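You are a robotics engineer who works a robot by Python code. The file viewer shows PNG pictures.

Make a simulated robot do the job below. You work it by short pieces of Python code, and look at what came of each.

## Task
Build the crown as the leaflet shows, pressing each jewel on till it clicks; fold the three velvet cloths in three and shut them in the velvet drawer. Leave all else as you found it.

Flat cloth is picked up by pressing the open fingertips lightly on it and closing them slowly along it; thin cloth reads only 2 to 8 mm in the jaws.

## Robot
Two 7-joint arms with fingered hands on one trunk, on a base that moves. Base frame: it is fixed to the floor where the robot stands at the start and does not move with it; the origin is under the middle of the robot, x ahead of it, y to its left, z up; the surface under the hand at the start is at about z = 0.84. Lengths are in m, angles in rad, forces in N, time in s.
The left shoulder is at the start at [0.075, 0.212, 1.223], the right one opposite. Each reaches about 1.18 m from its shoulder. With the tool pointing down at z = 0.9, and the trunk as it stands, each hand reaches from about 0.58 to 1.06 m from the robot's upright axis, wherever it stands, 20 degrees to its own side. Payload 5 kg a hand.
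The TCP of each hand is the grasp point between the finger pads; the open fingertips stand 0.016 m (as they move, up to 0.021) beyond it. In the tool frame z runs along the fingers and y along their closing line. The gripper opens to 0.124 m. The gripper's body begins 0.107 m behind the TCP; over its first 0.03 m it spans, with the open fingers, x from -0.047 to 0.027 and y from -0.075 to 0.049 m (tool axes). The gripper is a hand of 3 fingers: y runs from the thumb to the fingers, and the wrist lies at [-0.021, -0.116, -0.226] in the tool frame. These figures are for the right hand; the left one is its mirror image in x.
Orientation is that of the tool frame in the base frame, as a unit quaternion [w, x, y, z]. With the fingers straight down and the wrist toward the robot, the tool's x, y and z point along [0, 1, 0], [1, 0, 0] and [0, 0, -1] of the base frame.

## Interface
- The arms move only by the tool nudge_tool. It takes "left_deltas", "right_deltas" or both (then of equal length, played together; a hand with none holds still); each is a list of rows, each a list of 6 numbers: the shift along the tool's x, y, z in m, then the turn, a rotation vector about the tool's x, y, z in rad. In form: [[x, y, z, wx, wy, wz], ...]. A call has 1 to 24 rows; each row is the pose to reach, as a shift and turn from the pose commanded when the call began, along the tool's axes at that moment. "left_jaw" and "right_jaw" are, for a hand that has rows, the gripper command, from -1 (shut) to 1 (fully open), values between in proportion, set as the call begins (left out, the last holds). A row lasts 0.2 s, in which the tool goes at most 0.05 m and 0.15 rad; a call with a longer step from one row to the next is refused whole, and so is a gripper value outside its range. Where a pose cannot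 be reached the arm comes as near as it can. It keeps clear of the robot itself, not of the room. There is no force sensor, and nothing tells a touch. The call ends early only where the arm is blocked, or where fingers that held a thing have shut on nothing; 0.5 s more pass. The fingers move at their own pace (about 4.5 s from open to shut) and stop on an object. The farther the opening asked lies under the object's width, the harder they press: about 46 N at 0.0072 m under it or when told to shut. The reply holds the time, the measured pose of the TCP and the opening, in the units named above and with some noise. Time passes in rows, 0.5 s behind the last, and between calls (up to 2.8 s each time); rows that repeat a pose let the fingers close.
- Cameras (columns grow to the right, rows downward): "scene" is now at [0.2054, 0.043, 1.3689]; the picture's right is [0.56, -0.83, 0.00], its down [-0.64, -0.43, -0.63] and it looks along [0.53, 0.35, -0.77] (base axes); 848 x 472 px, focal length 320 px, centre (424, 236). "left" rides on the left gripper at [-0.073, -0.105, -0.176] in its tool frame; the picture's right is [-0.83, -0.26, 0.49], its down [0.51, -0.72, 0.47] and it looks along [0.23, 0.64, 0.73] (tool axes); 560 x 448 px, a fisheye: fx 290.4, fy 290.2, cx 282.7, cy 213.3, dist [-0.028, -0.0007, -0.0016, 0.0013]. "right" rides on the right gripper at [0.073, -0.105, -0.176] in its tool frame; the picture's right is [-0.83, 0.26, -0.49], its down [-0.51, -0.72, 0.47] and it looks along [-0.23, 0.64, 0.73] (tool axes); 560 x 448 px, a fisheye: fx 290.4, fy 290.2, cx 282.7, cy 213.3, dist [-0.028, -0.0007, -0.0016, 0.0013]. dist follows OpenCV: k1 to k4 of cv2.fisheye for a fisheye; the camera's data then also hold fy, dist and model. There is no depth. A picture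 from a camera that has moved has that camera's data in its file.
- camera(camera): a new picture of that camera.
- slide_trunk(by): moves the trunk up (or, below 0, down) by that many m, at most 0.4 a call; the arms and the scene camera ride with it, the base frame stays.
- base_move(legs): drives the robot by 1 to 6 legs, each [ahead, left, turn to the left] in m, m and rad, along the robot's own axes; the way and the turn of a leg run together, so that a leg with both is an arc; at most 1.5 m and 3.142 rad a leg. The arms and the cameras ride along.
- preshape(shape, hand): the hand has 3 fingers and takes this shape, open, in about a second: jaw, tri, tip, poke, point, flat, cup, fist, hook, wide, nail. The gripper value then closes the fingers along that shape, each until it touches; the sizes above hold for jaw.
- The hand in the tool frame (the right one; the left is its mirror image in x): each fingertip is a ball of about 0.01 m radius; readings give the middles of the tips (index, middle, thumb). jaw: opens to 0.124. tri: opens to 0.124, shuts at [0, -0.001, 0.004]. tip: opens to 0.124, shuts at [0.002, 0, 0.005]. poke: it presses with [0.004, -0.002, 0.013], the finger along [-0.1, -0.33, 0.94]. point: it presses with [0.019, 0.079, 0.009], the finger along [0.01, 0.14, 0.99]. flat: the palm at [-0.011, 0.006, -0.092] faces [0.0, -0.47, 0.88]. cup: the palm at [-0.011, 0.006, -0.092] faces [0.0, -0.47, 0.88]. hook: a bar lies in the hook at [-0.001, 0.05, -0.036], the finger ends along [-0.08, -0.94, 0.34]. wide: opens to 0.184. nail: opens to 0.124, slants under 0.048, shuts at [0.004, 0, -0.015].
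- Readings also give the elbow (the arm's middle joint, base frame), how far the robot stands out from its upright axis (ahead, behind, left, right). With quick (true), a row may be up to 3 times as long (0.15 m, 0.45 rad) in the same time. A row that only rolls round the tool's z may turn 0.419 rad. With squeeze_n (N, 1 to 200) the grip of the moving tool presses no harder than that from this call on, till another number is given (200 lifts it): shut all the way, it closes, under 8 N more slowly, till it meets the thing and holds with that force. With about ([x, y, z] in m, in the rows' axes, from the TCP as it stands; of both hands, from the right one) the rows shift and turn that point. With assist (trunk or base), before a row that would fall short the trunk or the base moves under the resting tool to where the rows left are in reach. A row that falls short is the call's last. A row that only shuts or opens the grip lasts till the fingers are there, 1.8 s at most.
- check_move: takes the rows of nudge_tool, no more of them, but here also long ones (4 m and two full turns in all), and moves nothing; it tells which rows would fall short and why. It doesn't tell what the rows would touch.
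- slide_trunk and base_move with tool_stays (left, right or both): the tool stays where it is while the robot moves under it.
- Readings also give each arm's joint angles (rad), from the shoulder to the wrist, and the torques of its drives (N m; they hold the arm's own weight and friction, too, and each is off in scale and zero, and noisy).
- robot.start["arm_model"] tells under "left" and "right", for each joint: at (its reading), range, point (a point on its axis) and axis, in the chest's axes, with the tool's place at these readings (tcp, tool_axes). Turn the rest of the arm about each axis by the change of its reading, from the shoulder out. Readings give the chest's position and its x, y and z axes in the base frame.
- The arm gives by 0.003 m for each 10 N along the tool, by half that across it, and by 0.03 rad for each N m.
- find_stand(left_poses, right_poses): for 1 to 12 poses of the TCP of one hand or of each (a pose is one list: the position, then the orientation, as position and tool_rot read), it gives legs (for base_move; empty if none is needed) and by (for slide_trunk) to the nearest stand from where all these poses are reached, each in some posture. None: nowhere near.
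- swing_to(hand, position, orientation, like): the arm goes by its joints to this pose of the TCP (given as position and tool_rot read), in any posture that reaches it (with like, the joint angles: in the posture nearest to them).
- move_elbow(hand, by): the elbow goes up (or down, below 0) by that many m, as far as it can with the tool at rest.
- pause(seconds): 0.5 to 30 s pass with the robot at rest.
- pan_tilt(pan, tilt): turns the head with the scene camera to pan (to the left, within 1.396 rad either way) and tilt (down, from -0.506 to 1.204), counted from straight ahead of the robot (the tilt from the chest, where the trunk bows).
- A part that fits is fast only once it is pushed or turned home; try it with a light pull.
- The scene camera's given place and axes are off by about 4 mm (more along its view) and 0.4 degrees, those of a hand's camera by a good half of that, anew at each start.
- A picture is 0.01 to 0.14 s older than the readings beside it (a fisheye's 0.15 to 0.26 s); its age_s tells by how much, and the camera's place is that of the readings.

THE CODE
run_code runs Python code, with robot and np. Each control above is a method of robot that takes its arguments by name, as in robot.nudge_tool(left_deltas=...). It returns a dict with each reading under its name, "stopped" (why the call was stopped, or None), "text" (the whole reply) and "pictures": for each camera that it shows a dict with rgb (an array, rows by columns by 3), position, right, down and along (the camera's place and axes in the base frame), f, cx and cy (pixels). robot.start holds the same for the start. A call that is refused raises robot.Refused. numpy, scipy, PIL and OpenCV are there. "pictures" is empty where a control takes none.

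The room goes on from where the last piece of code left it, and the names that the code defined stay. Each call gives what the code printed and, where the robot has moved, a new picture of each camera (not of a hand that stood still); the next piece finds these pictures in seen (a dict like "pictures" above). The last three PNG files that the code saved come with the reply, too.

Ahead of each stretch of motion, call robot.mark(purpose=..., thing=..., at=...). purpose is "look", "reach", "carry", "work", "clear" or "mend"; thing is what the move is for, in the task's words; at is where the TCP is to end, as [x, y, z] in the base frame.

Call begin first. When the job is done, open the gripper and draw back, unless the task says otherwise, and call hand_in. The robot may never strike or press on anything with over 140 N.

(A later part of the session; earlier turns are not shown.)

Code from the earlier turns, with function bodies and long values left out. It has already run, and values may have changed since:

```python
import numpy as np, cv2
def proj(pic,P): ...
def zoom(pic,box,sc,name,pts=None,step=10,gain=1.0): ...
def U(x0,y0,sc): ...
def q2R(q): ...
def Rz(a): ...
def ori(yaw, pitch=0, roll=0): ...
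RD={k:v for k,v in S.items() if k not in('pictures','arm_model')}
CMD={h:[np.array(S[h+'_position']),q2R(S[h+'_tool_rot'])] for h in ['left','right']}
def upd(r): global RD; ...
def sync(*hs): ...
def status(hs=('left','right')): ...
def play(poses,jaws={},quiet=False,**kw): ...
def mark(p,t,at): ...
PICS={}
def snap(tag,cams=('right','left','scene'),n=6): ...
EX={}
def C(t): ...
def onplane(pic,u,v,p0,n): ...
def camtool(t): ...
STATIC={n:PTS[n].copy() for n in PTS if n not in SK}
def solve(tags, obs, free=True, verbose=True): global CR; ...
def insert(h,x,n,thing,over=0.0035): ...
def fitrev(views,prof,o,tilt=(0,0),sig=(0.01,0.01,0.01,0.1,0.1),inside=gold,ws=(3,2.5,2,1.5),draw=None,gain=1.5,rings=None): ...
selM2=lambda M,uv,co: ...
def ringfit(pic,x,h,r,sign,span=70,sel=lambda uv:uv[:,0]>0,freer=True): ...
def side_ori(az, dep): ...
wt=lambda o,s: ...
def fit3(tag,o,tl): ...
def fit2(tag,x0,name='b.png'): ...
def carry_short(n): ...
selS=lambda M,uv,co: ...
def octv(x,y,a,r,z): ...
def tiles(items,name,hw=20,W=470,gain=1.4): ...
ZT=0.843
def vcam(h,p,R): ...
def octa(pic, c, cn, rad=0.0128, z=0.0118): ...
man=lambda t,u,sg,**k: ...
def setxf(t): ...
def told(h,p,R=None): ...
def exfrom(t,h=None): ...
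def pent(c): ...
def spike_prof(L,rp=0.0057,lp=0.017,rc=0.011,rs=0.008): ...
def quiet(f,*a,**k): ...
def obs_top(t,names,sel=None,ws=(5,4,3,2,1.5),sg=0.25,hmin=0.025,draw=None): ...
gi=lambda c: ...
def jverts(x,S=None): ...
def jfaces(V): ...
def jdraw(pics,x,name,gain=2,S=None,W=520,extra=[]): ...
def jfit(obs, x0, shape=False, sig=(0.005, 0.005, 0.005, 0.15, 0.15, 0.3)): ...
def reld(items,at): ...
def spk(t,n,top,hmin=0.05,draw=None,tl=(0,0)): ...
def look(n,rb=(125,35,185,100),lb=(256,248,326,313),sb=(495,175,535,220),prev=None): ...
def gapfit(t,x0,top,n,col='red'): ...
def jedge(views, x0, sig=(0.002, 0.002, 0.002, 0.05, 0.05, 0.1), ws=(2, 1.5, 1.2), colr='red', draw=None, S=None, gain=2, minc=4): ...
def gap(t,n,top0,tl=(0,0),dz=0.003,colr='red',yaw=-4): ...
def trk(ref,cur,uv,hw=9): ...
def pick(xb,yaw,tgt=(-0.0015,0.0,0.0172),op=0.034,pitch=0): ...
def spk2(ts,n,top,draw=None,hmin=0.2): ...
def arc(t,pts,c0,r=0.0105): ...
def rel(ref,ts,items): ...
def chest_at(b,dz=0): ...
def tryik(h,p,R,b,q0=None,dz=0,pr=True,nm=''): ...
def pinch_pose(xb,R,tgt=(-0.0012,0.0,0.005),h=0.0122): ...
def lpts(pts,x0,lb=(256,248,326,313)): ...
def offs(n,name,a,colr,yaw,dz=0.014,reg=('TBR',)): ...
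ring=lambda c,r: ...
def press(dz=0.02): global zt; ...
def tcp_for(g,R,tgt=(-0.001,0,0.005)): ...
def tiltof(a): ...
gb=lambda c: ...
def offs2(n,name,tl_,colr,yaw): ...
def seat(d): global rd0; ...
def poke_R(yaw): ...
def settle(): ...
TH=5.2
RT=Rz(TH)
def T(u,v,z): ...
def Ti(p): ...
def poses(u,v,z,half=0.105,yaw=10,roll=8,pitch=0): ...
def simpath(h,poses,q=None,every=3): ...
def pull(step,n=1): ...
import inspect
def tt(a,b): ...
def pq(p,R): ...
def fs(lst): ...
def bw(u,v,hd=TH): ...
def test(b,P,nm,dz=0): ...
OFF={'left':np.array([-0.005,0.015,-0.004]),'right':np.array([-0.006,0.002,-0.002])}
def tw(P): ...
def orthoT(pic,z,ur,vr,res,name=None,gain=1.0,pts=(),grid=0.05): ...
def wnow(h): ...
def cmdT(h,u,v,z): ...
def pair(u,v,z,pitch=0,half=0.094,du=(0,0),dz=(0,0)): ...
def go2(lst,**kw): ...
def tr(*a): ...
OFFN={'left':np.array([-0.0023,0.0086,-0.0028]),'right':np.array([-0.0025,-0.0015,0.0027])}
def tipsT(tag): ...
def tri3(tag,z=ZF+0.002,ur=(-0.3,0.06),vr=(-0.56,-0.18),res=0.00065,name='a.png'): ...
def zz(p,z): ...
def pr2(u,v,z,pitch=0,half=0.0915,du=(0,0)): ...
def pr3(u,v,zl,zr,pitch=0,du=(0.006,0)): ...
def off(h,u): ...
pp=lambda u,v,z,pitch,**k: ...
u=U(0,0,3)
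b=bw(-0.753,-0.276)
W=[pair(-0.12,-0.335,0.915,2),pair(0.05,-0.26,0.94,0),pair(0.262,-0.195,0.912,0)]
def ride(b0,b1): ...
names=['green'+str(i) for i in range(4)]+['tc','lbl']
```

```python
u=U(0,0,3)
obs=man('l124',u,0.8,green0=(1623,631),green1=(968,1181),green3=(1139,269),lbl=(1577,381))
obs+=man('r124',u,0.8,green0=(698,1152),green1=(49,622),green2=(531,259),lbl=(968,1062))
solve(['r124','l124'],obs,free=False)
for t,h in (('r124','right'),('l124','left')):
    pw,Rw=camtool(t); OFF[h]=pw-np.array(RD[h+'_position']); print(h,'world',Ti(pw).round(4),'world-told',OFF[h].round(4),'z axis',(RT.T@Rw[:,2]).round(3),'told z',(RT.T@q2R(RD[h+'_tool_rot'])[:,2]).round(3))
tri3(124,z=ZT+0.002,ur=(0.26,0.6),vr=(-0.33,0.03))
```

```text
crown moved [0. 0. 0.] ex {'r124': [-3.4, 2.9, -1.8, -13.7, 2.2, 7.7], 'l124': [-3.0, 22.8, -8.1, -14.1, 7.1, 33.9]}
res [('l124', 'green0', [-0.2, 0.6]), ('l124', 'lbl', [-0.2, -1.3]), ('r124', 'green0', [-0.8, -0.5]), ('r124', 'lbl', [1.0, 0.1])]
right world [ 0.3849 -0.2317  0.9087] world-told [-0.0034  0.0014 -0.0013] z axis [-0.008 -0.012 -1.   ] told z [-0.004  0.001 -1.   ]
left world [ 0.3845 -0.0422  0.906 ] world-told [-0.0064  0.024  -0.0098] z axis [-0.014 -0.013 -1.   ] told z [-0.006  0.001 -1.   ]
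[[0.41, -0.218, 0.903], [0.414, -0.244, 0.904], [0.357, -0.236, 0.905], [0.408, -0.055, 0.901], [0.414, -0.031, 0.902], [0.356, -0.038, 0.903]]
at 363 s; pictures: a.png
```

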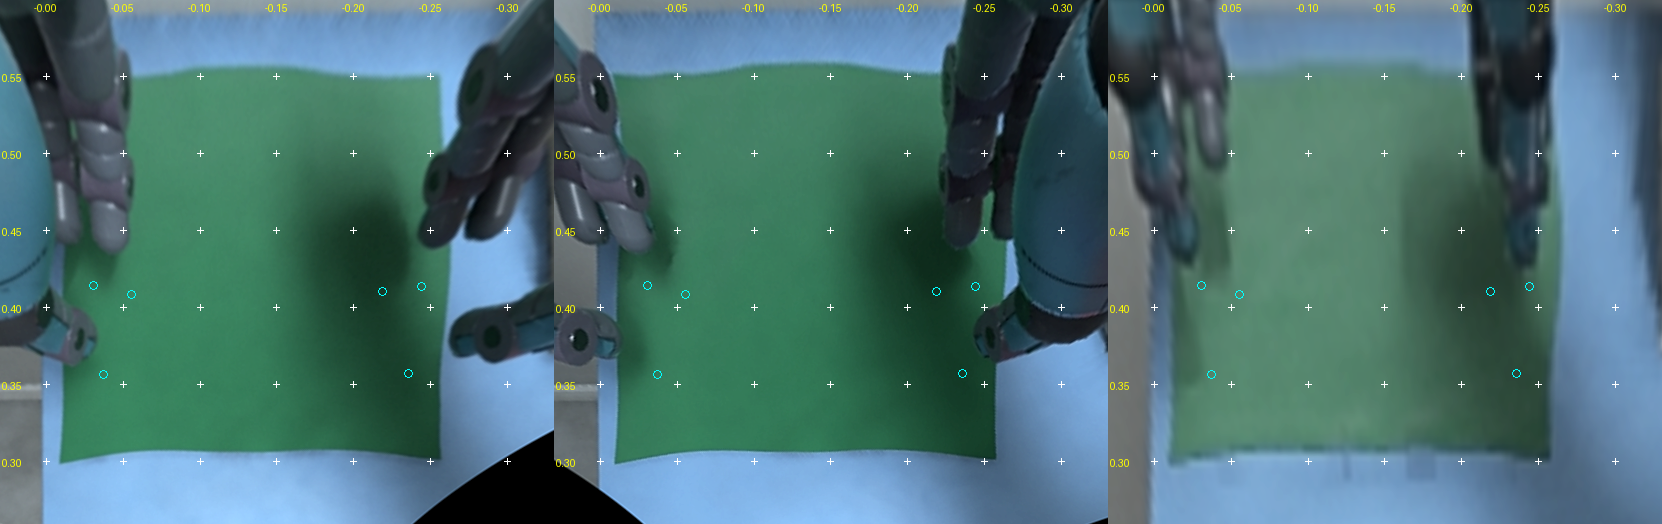

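```python
pl=CMD['left'][0].copy()+0.004*RT[:,0];pr=CMD['right'][0].copy()+0.0035*RT[:,0]
RL=CMD['left'][1];RR=CMD['right'][1]
l0={h:RD[h+'_position'][2]-CMD[h][0][2] for h in OFF}
zl=[0.903,0.888,0.878,0.872,0.8675];zr=[0.895,0.879,0.869,0.863,0.859]
play({'left':[(zz(pl,z),RL) for z in zl],'right':[(zz(pr,z),RR) for z in zr]})
print(RD['left_fingertips'],RD['right_fingertips'])
ov={h:RD[h+'_position'][2]-CMD[h][0][2]-l0[h] for h in OFF};print(ov)
if min(ov.values())>0.0012 and max(ov.values())<0.009:
    mark('work','green velvet cloth',T(0.388,-0.232,0.862))
    play({'left':[(zz(pl,0.8675+ov['left']-0.0055),RL)]*6,'right':[(zz(pr,0.859+ov['right']-0.0055),RR)]*6},{'left':-1,'right':-1},squeeze_n=7)
    if max(RD['left_opening'],RD['right_opening'])>0.004: upd(robot.pause(seconds=0.7));status()
    print(RD['left_fingertips'],RD['right_fingertips'])
snap(125)
for c in 'lrs': EX[c+'125']=EX[c+'124'].copy()
tri3(125,z=ZT+0.002,ur=(0.26,0.6),vr=(-0.33,0.03))
zoom(l125,(250,60,560,420),3,'b.png',gain=1.8)
zoom(r125,(10,60,330,420),3,'c.png',gain=2.0)
```

```text
t 364.1
left pos [0.9186 0.749  0.867 ] err mm [ 2.3998 -2.7395 -0.5   ] rot err deg [-0.09  0.05 -0.06] open 0.035
right pos [0.9318 0.584  0.8612] err mm [-0.9352 -0.4627  2.2   ] rot err deg [ 0.14 -0.2  -0.16] open 0.035
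[[-0.0093, 0.0256, 0.005], [0.016, 0.0276, 0.0039], [0.0001, -0.0284, 0.0036]] [[0.0096, 0.0272, 0.0055], [-0.0161, 0.0267, 0.005], [0.0002, -0.0283, 0.0042]]
{'left': np.float64(0.0021575000000004785), 'right': np.float64(0.0024668750000004236)}
t 365.7
left pos [0.9175 0.7486 0.867 ] err mm [ 1.2998 -3.1395  2.8425] rot err deg [-0.18 -0.19 -0.06] open 0.0004
right pos [0.9311 0.584  0.8614] err mm [-1.6352 -0.4627  5.4331] rot err deg [ 0.35  0.07 -0.07] open 0.0008
[[-0.0092, 0.0073, 0.0048], [0.0159, 0.0103, 0.0048], [-0.0012, -0.0131, 0.0039]] [[0.0094, 0.011, 0.005], [-0.0161, 0.0057, 0.0048], [0.0002, -0.0156, 0.0046]]
[[0.397, -0.22, 0.855], [0.395, -0.246, 0.855], [0.372, -0.233, 0.856], [0.393, -0.054, 0.853], [0.4, -0.029, 0.852], [0.375, -0.042, 0.853]]
at 367 s; pictures: scene, right, left, a.png, b.png, c.png
```

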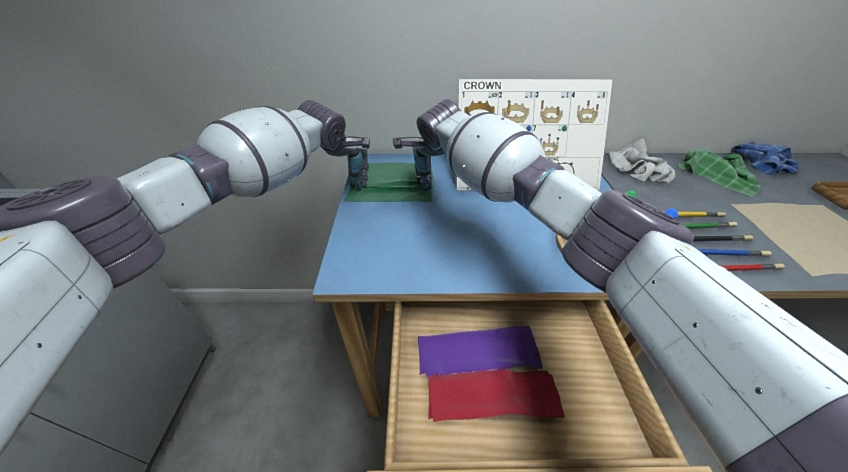

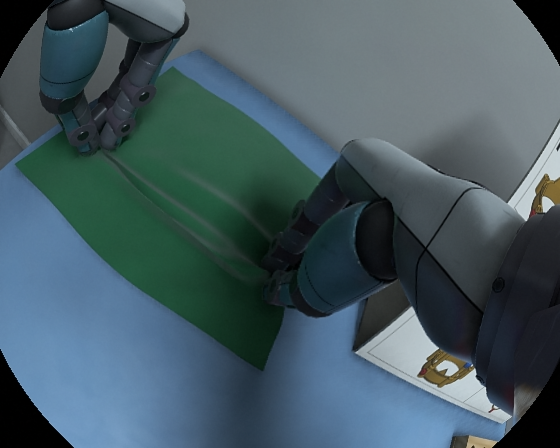

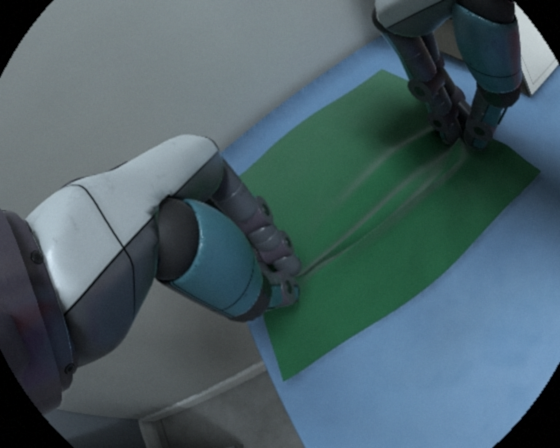

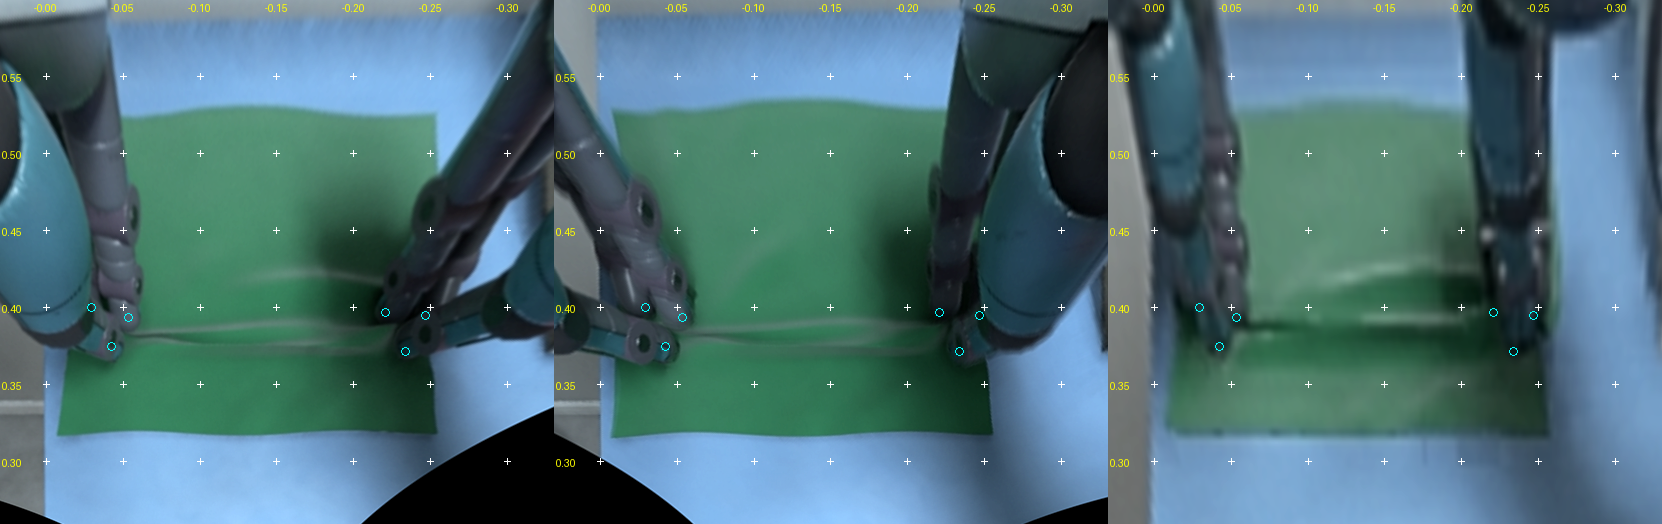

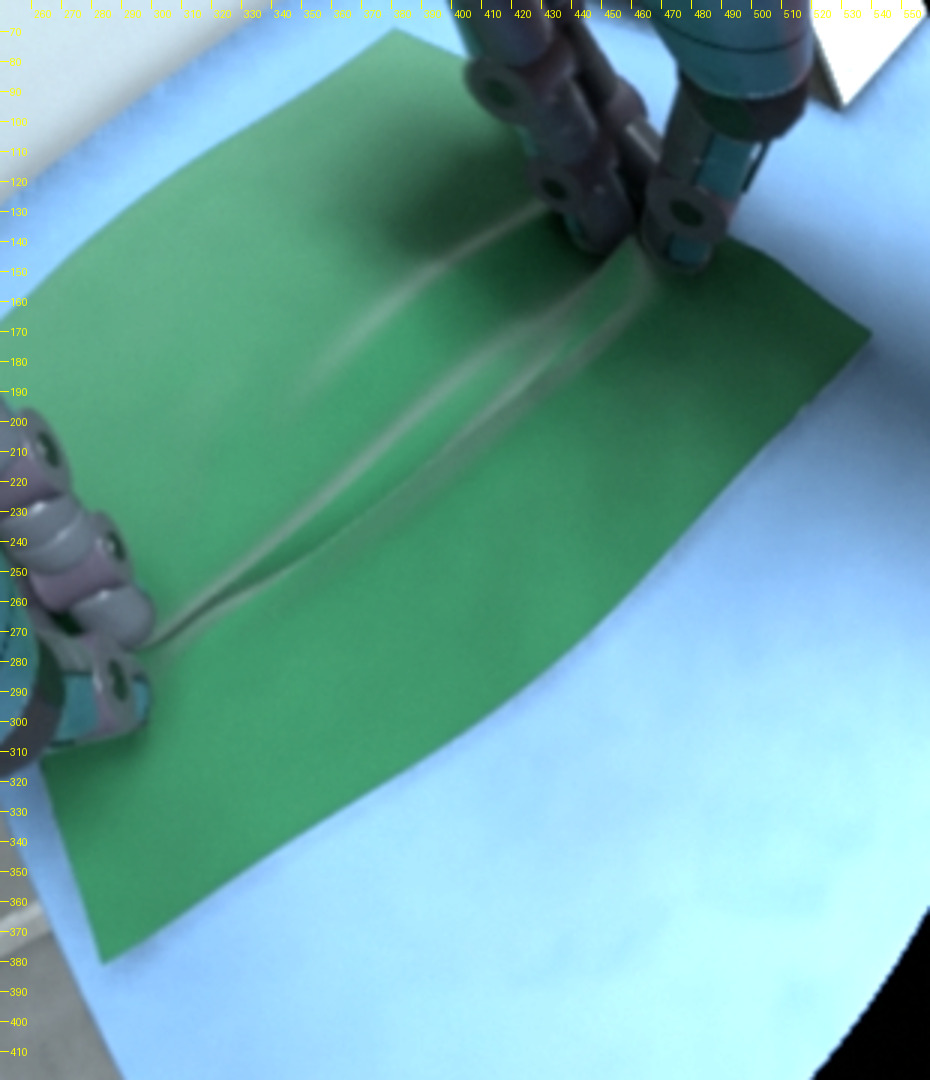

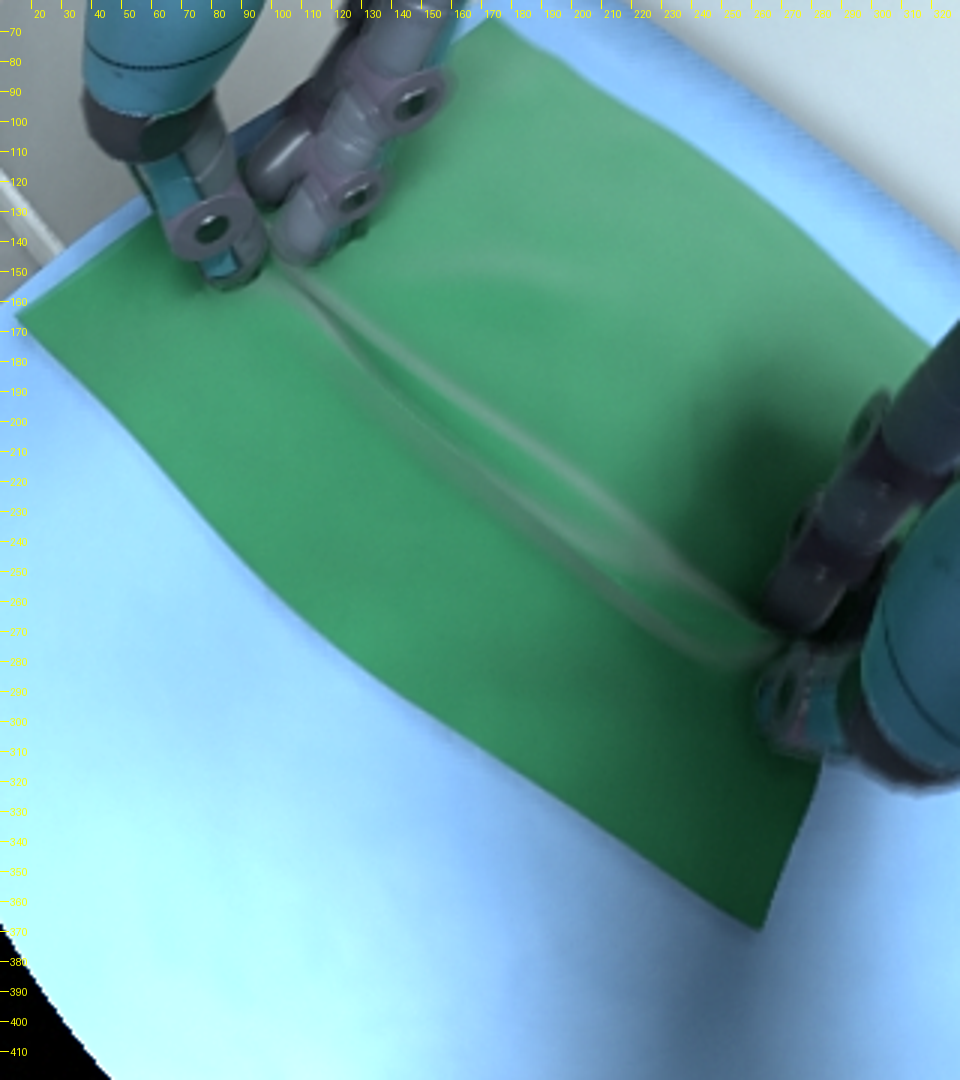

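```python
mark('carry','green velvet cloth',T(-0.2,-0.454,0.935))
zl=[0.8655,0.872,0.882,0.896,0.914];zr=[0.858,0.865,0.875,0.889,0.906]
play({'left':[(zz(pl,z)-0.0004*i*RT[:,1],RL) for i,z in enumerate(zl)],'right':[(zz(pr,z),RR) for i,z in enumerate(zr)]},squeeze_n=16)
settle();print(RD['left_fingertips'],RD['right_fingertips'])
snap(126)
for c in 'lrs': EX[c+'126']=EX[c+'124'].copy()
tri3(126,z=ZT+0.002,ur=(0.26,0.6),vr=(-0.33,0.03))
zoom(l126,(250,60,560,420),3,'b.png',gain=1.8)
zoom(r126,(10,60,330,420),3,'c.png',gain=2.0)
```

```text
t 368.0
left pos [0.9177 0.7483 0.9118] err mm [ 1.3548 -1.8461 -2.2   ] rot err deg [-0.    0.12 -0.06] open 0.0
right pos [0.9323 0.5836 0.9062] err mm [-0.4352 -0.8627  0.2   ] rot err deg [ 0.12 -0.04 -0.07] open 0.0
[[-0.0102, 0.004, 0.0055], [0.0161, 0.004, 0.0043], [0.0, -0.0109, 0.0042]] [[0.0093, 0.0061, 0.0056], [-0.0156, 0.004, 0.0063], [0.0005, -0.0114, 0.0044]]
[[0.393, -0.222, 0.899], [0.395, -0.247, 0.898], [0.377, -0.233, 0.9], [0.391, -0.055, 0.896], [0.395, -0.029, 0.897], [0.378, -0.042, 0.898]]
at 369 s; pictures: scene, right, left, a.png, b.png, c.png
```

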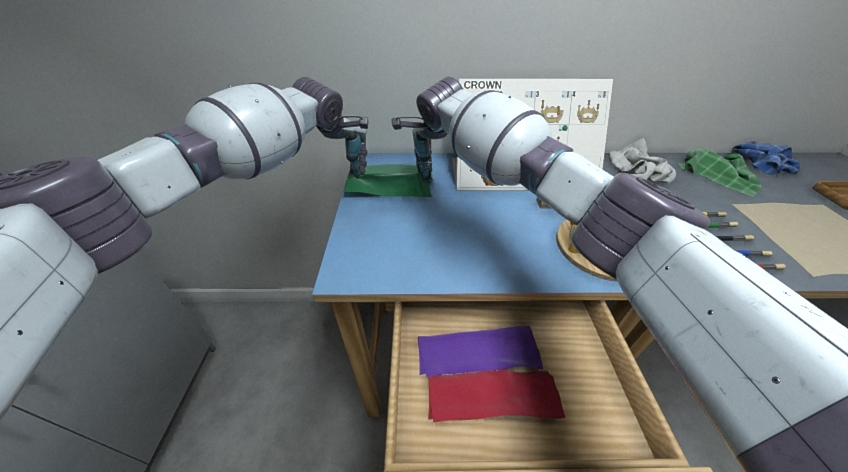

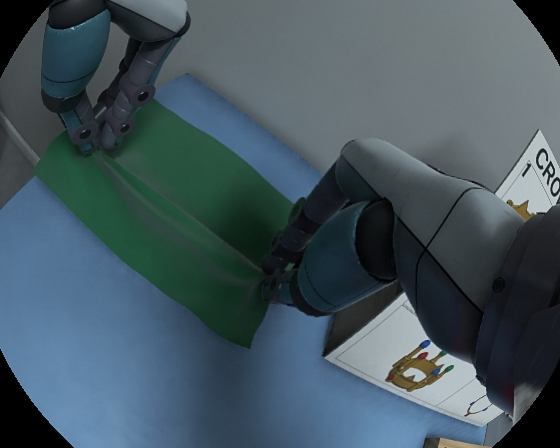

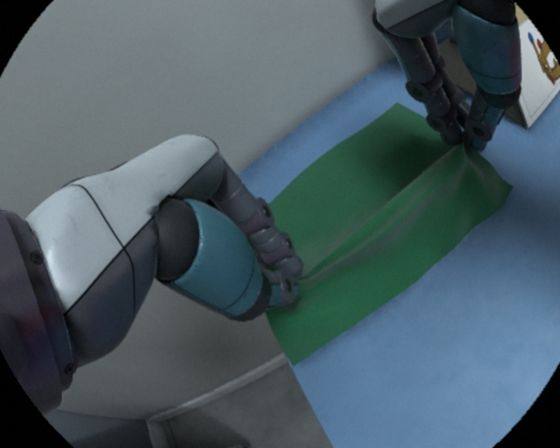

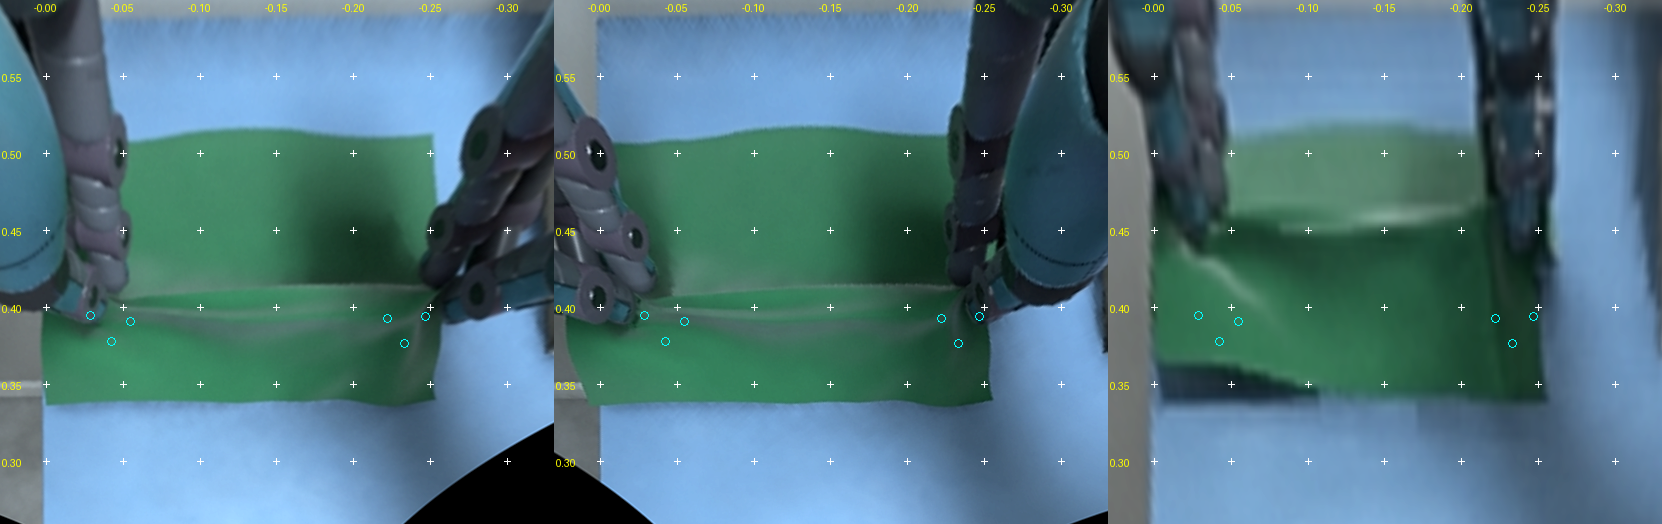

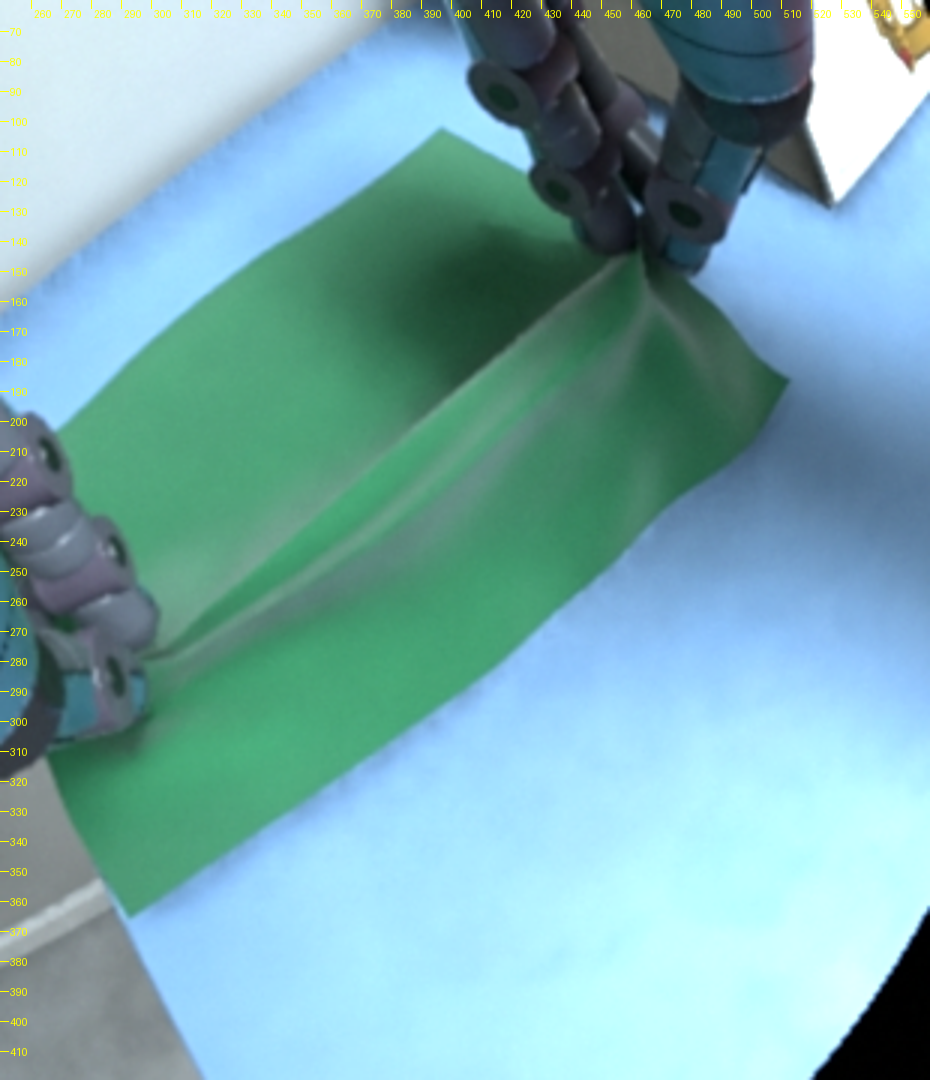

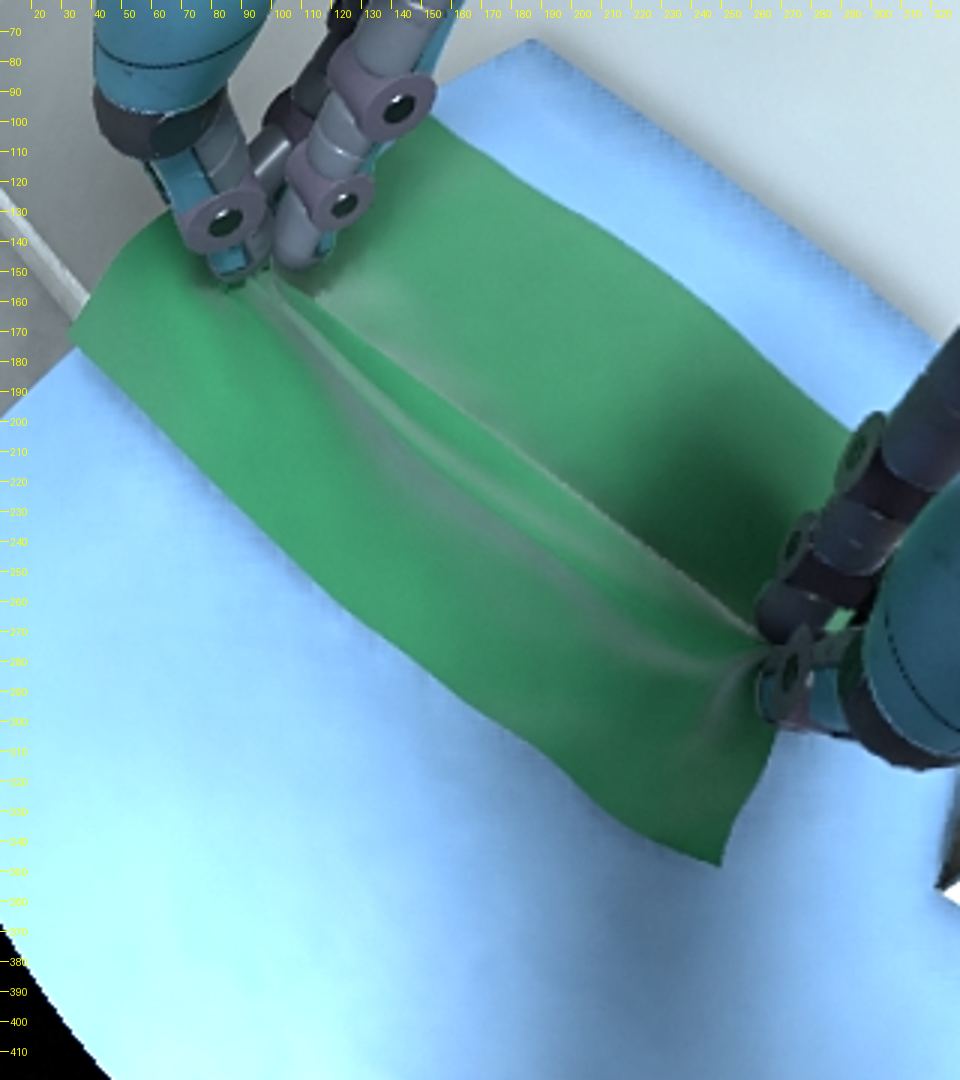

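```python
print({h:Ti(wnow(h)).round(4) for h in OFF})
OFFG={'left':OFF['left'].copy(),'right':OFF['right'].copy()}
# offsets at this stand: the reach-dependent part as before, plus what the step added
OFFG['left'][2]=-0.005;OFFG['right'][2]=0.001
dB=np.array([0.001,0.002,0.0])
OFFN0={h:OFFN[h].copy() for h in OFFN}
def off(h,u):
    s=np.clip((u-0.12+0.18)/(0.385-0.12+0.18),0,1.2); a=OFFN0[h]+dB; return a+(OFFG[h]-a)*s
HF=0.0935;DU=(-0.001,0.0)
W=[pp(0.375,-0.139,0.95,-1),pp(0.33,-0.148,1.01,-4),pp(0.25,-0.175,1.04,-9),pp(0.15,-0.21,1.04,-14)]
print([ (W[0][h][0]-CMD[h][0]).round(4) for h in OFF])
go2(W,check=True)
go2(W,step=0.025)
settle();snap(127);print(RD['left_fingertips'],RD['right_fingertips'],RD['right_elbow'])
setxf('l124');setxf('r124');exfrom('l127');exfrom('r127');EX['s127']=EX['s124'].copy()
zoom(s127,(310,110,530,290),6,'a.png',gain=1.3)
zoom(l127,(220,60,560,420),3,'b.png',gain=1.6)
zoom(r127,(0,60,340,420),3,'c.png',gain=1.8)
```

```text
{'left': array([ 0.3887, -0.044 ,  0.9019]), 'right': array([ 0.3884, -0.2316,  0.9047])}
[array([-0.0154, -0.0037,  0.043 ]), array([-0.0138, -0.0029,  0.043 ])]
9 rows: every row is in reach
left fingertips at the last pose, as now bent (base frame): [[0.685, 0.65, 1.039], [0.687, 0.676, 1.039], [0.671, 0.661, 1.043]]
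right fingertips at the last pose, as now bent (base frame): [[0.702, 0.5, 1.031], [0.705, 0.476, 1.03], [0.687, 0.487, 1.036]]
t 372.5
left pos [0.6831 0.66   1.0435] err mm [ 2.4347 -2.0751 -2.3382] rot err deg [ 0.09 -0.01 -0.01] open 0.0
right pos [0.6994 0.4899 1.0379] err mm [-0.905  -1.0398 -0.2022] rot err deg [ 0.09 -0.07 -0.12] open 0.0
[[-0.0086, 0.0041, 0.0048], [0.0161, 0.004, 0.0043], [0.0, -0.0109, 0.0042]] [[0.0093, 0.0061, 0.0056], [-0.0156, 0.004, 0.0063], [0.0005, -0.0114, 0.0044]] [0.428, 0.098, 1.1273]
at 373 s; pictures: scene, right, left, a.png, b.png, c.png
```

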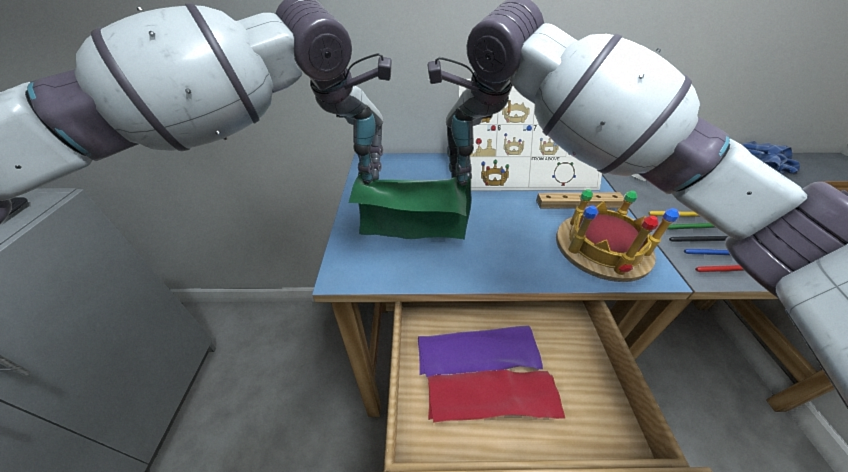

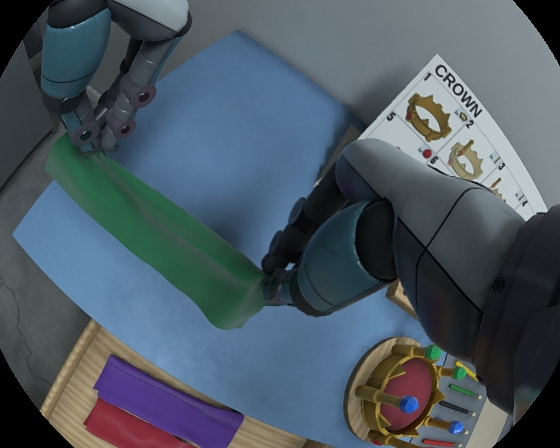

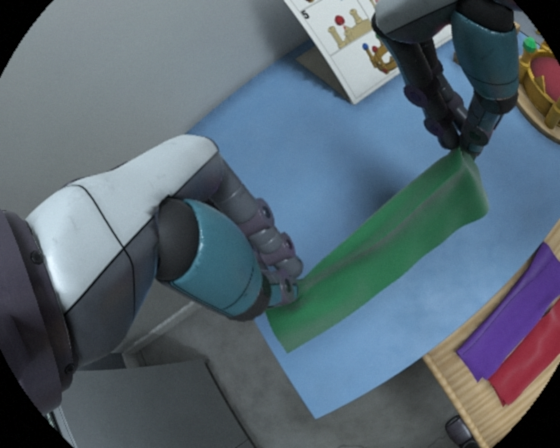

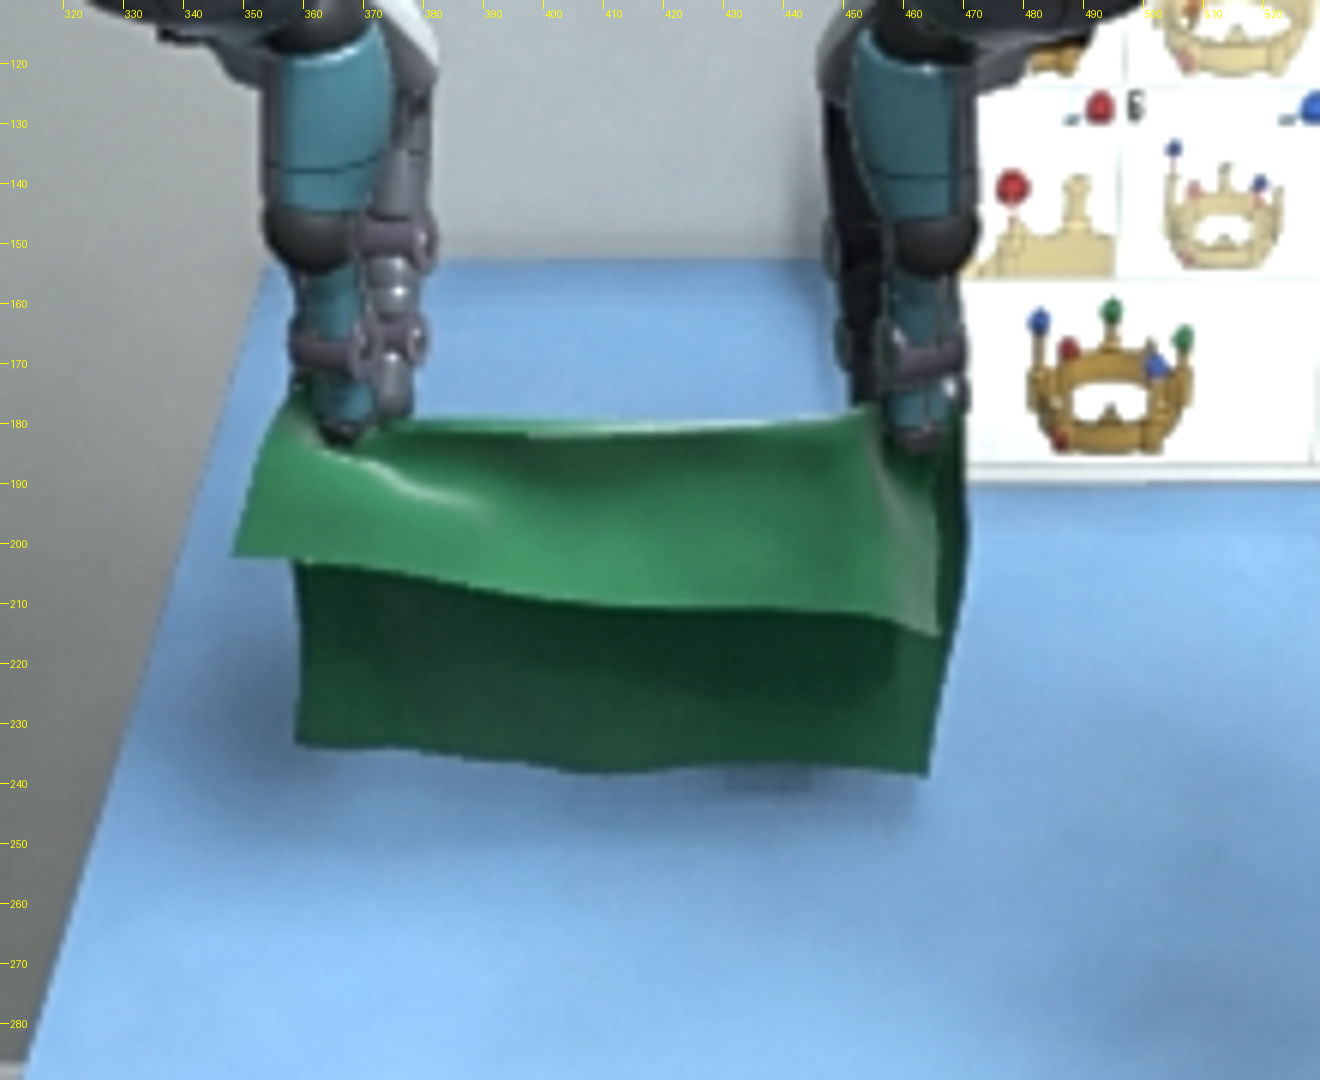

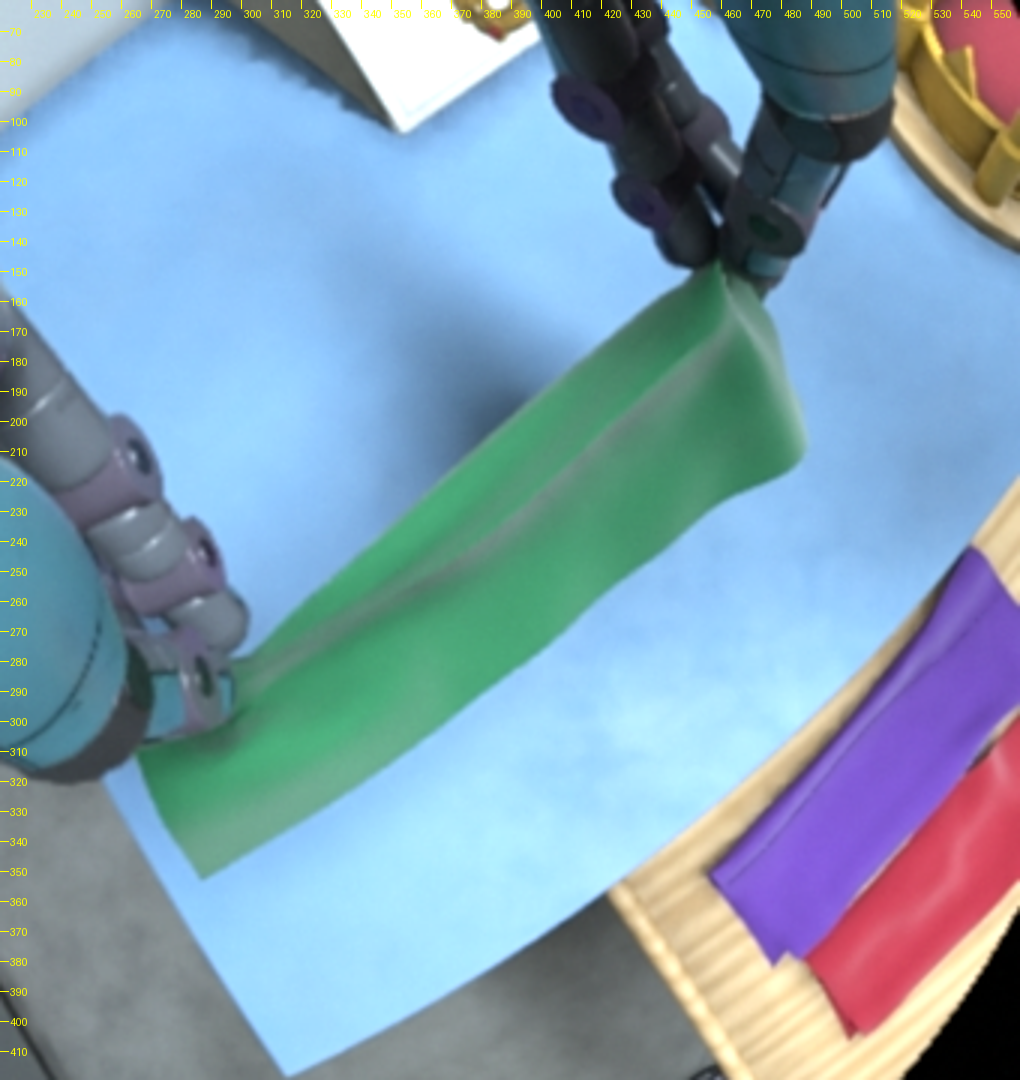

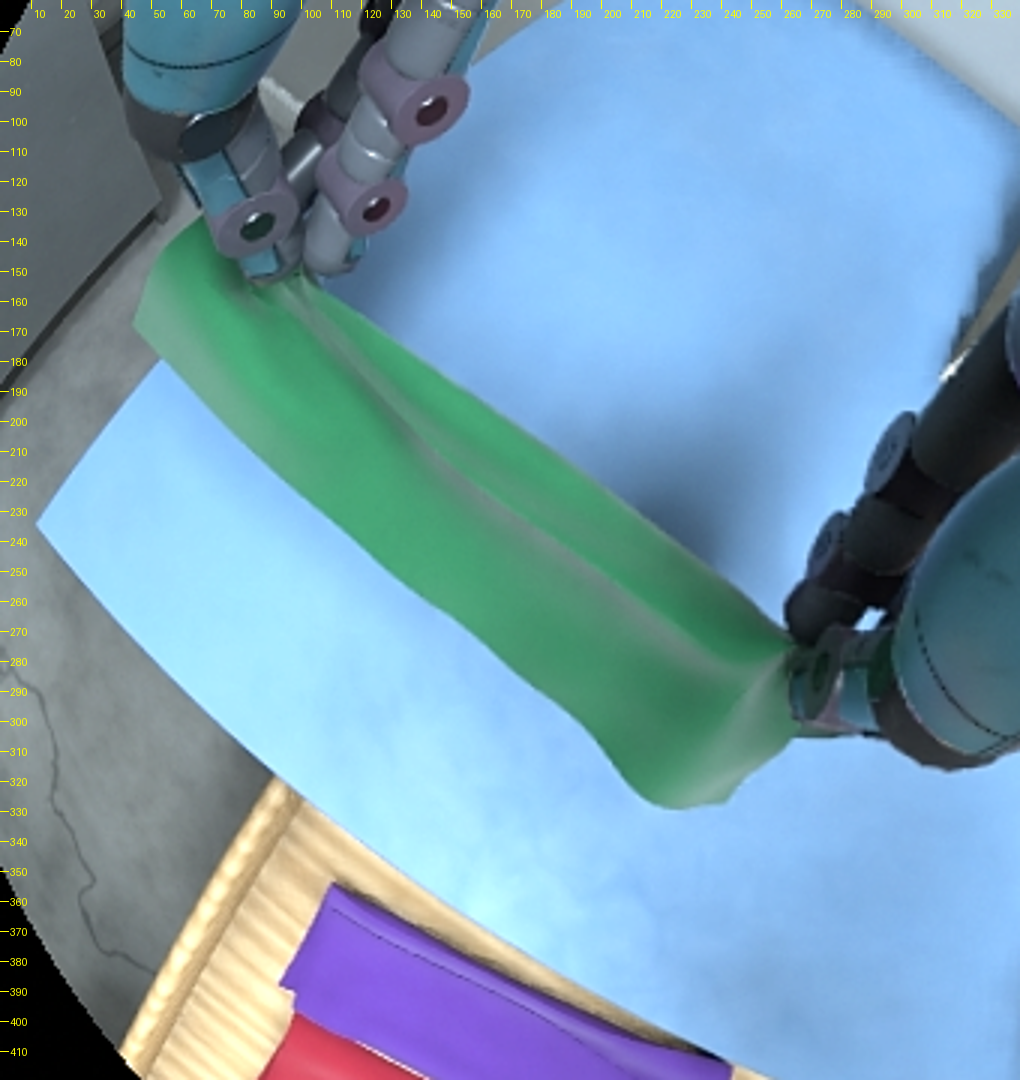

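```python
u=U(220,60,3);obs=man('l127',u,0.8,tc=(288,1077),lbl=(401,134));u=U(0,60,3);obs+=man('r127',u,0.8,tc=(36,523))
u=U(310,110,6);obs+=man('s127',U(0,0,1),0.7,tc=(313.3,294.3),lbl=(457.5,190))
solve(['r127','l127','s127'],obs,free=False)
Lp,Rp,S=C('l127'),C('r127'),C('s127');ul=U(220,60,3);ur=U(0,60,3);us=U(310,110,6)
print('flap left',tr((Lp,*ul(201,880)),(Rp,*ur(133,322)),(S,*us(232,555))))
print('flap right',tr((Rp,*ur(726,802)),(S,*us(942,637))))
print(np.round(tipsT(127),3))
for uu_ in (0.14,0.16,0.18): print(uu_,[Ti(onplane(S,*us(*p),T(uu_,0,0),RT[:,0])).round(3).tolist() for p in ((295,743),(600,773),(930,777))])
```

```text
crown moved [0. 0. 0.] ex {'r127': [-1.1, 4.7, 0.2, -11.5, 0.2, 6.0], 'l127': [1.3, 14.9, -3.8, -16.7, 6.2, 32.6], 's127': [0.6, -2.3, 3.2, -0.5, 3.8, 3.6]}
res []
flap left (array([ 0.098 , -0.0822,  1.0067]), [0.0006, 0.0006, 0.0002])
flap right (array([ 0.1051, -0.3174,  0.9655]), [0.0011, 0.0011])
[[ 0.154 -0.292  1.032]
 [ 0.155 -0.317  1.031]
 [ 0.139 -0.304  1.037]
 [ 0.151 -0.13   1.033]
 [ 0.155 -0.106  1.032]
 [ 0.139 -0.119  1.037]]
0.14 [[0.14, -0.081, 0.885], [0.14, -0.198, 0.869], [0.14, -0.327, 0.866]]
0.16 [[0.16, -0.075, 0.867], [0.16, -0.197, 0.85], [0.16, -0.331, 0.847]]
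0.18 [[0.18, -0.07, 0.848], [0.18, -0.196, 0.831], [0.18, -0.335, 0.828]]
at 373 s; pictures: none, as the robot has not moved
```

```python
b0=list(RD['robot x, y, heading'])
r=robot.base_move(legs=[[-0.15,-0.06,0.0]]);upd(r);print(r['stopped'],RD['robot x, y, heading'])
ride(b0,RD['robot x, y, heading']);status()
OFFF={'left':np.array([-0.004,0.015,-0.004]),'right':np.array([-0.004,0.001,0.001])}
def off(h,u):
    s=np.clip((u+0.21)/(0.14+0.18),0,1.9); return OFFN0[h]+(OFFF[h]-OFFN0[h])*s
print({h:Ti(np.array(RD[h+'_position'])+off(h,0.0)).round(4) for h in OFF})
W=[pp(-0.08,-0.32,1.03,-13),pp(-0.16,-0.355,0.99,-11),pp(-0.19,-0.362,0.95,-10)]
W2=[pp(-0.203,-0.362,0.92,-10),pp(-0.235,-0.362,0.892,-10),pp(-0.262,-0.362,0.868,-12),pp(-0.258,-0.362,0.832,-14),pp(-0.203,-0.362,0.79,-17)]
go2(W+W2,check=True)
snap(128)
zoom(s128,(330,150,650,430),4,'a.png',gain=1.2)
```

```text
None [-0.2298, 0.4335, 0.082]
left pos [0.5424 0.5879 1.0436] err mm [ 2.4038 -1.7972 -2.2382] rot err deg [ 0.24 -0.02  0.12] open 0.0
right pos [0.5587 0.4176 1.0374] err mm [-0.2512 -0.8846 -0.7022] rot err deg [ 0.18 -0.14  0.1 ] open 0.0
{'left': array([ 0.0016, -0.1807,  1.04  ]), 'right': array([ 0.0012, -0.3644,  1.039 ])}
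13 rows: every row is in reach
left fingertips at the last pose, as now bent (base frame): [[0.345, 0.476, 0.787], [0.348, 0.501, 0.787], [0.332, 0.487, 0.792]]
right fingertips at the last pose, as now bent (base frame): [[0.365, 0.319, 0.779], [0.369, 0.295, 0.779], [0.351, 0.306, 0.785]]
at 376 s; pictures: scene, right, left, a.png
```

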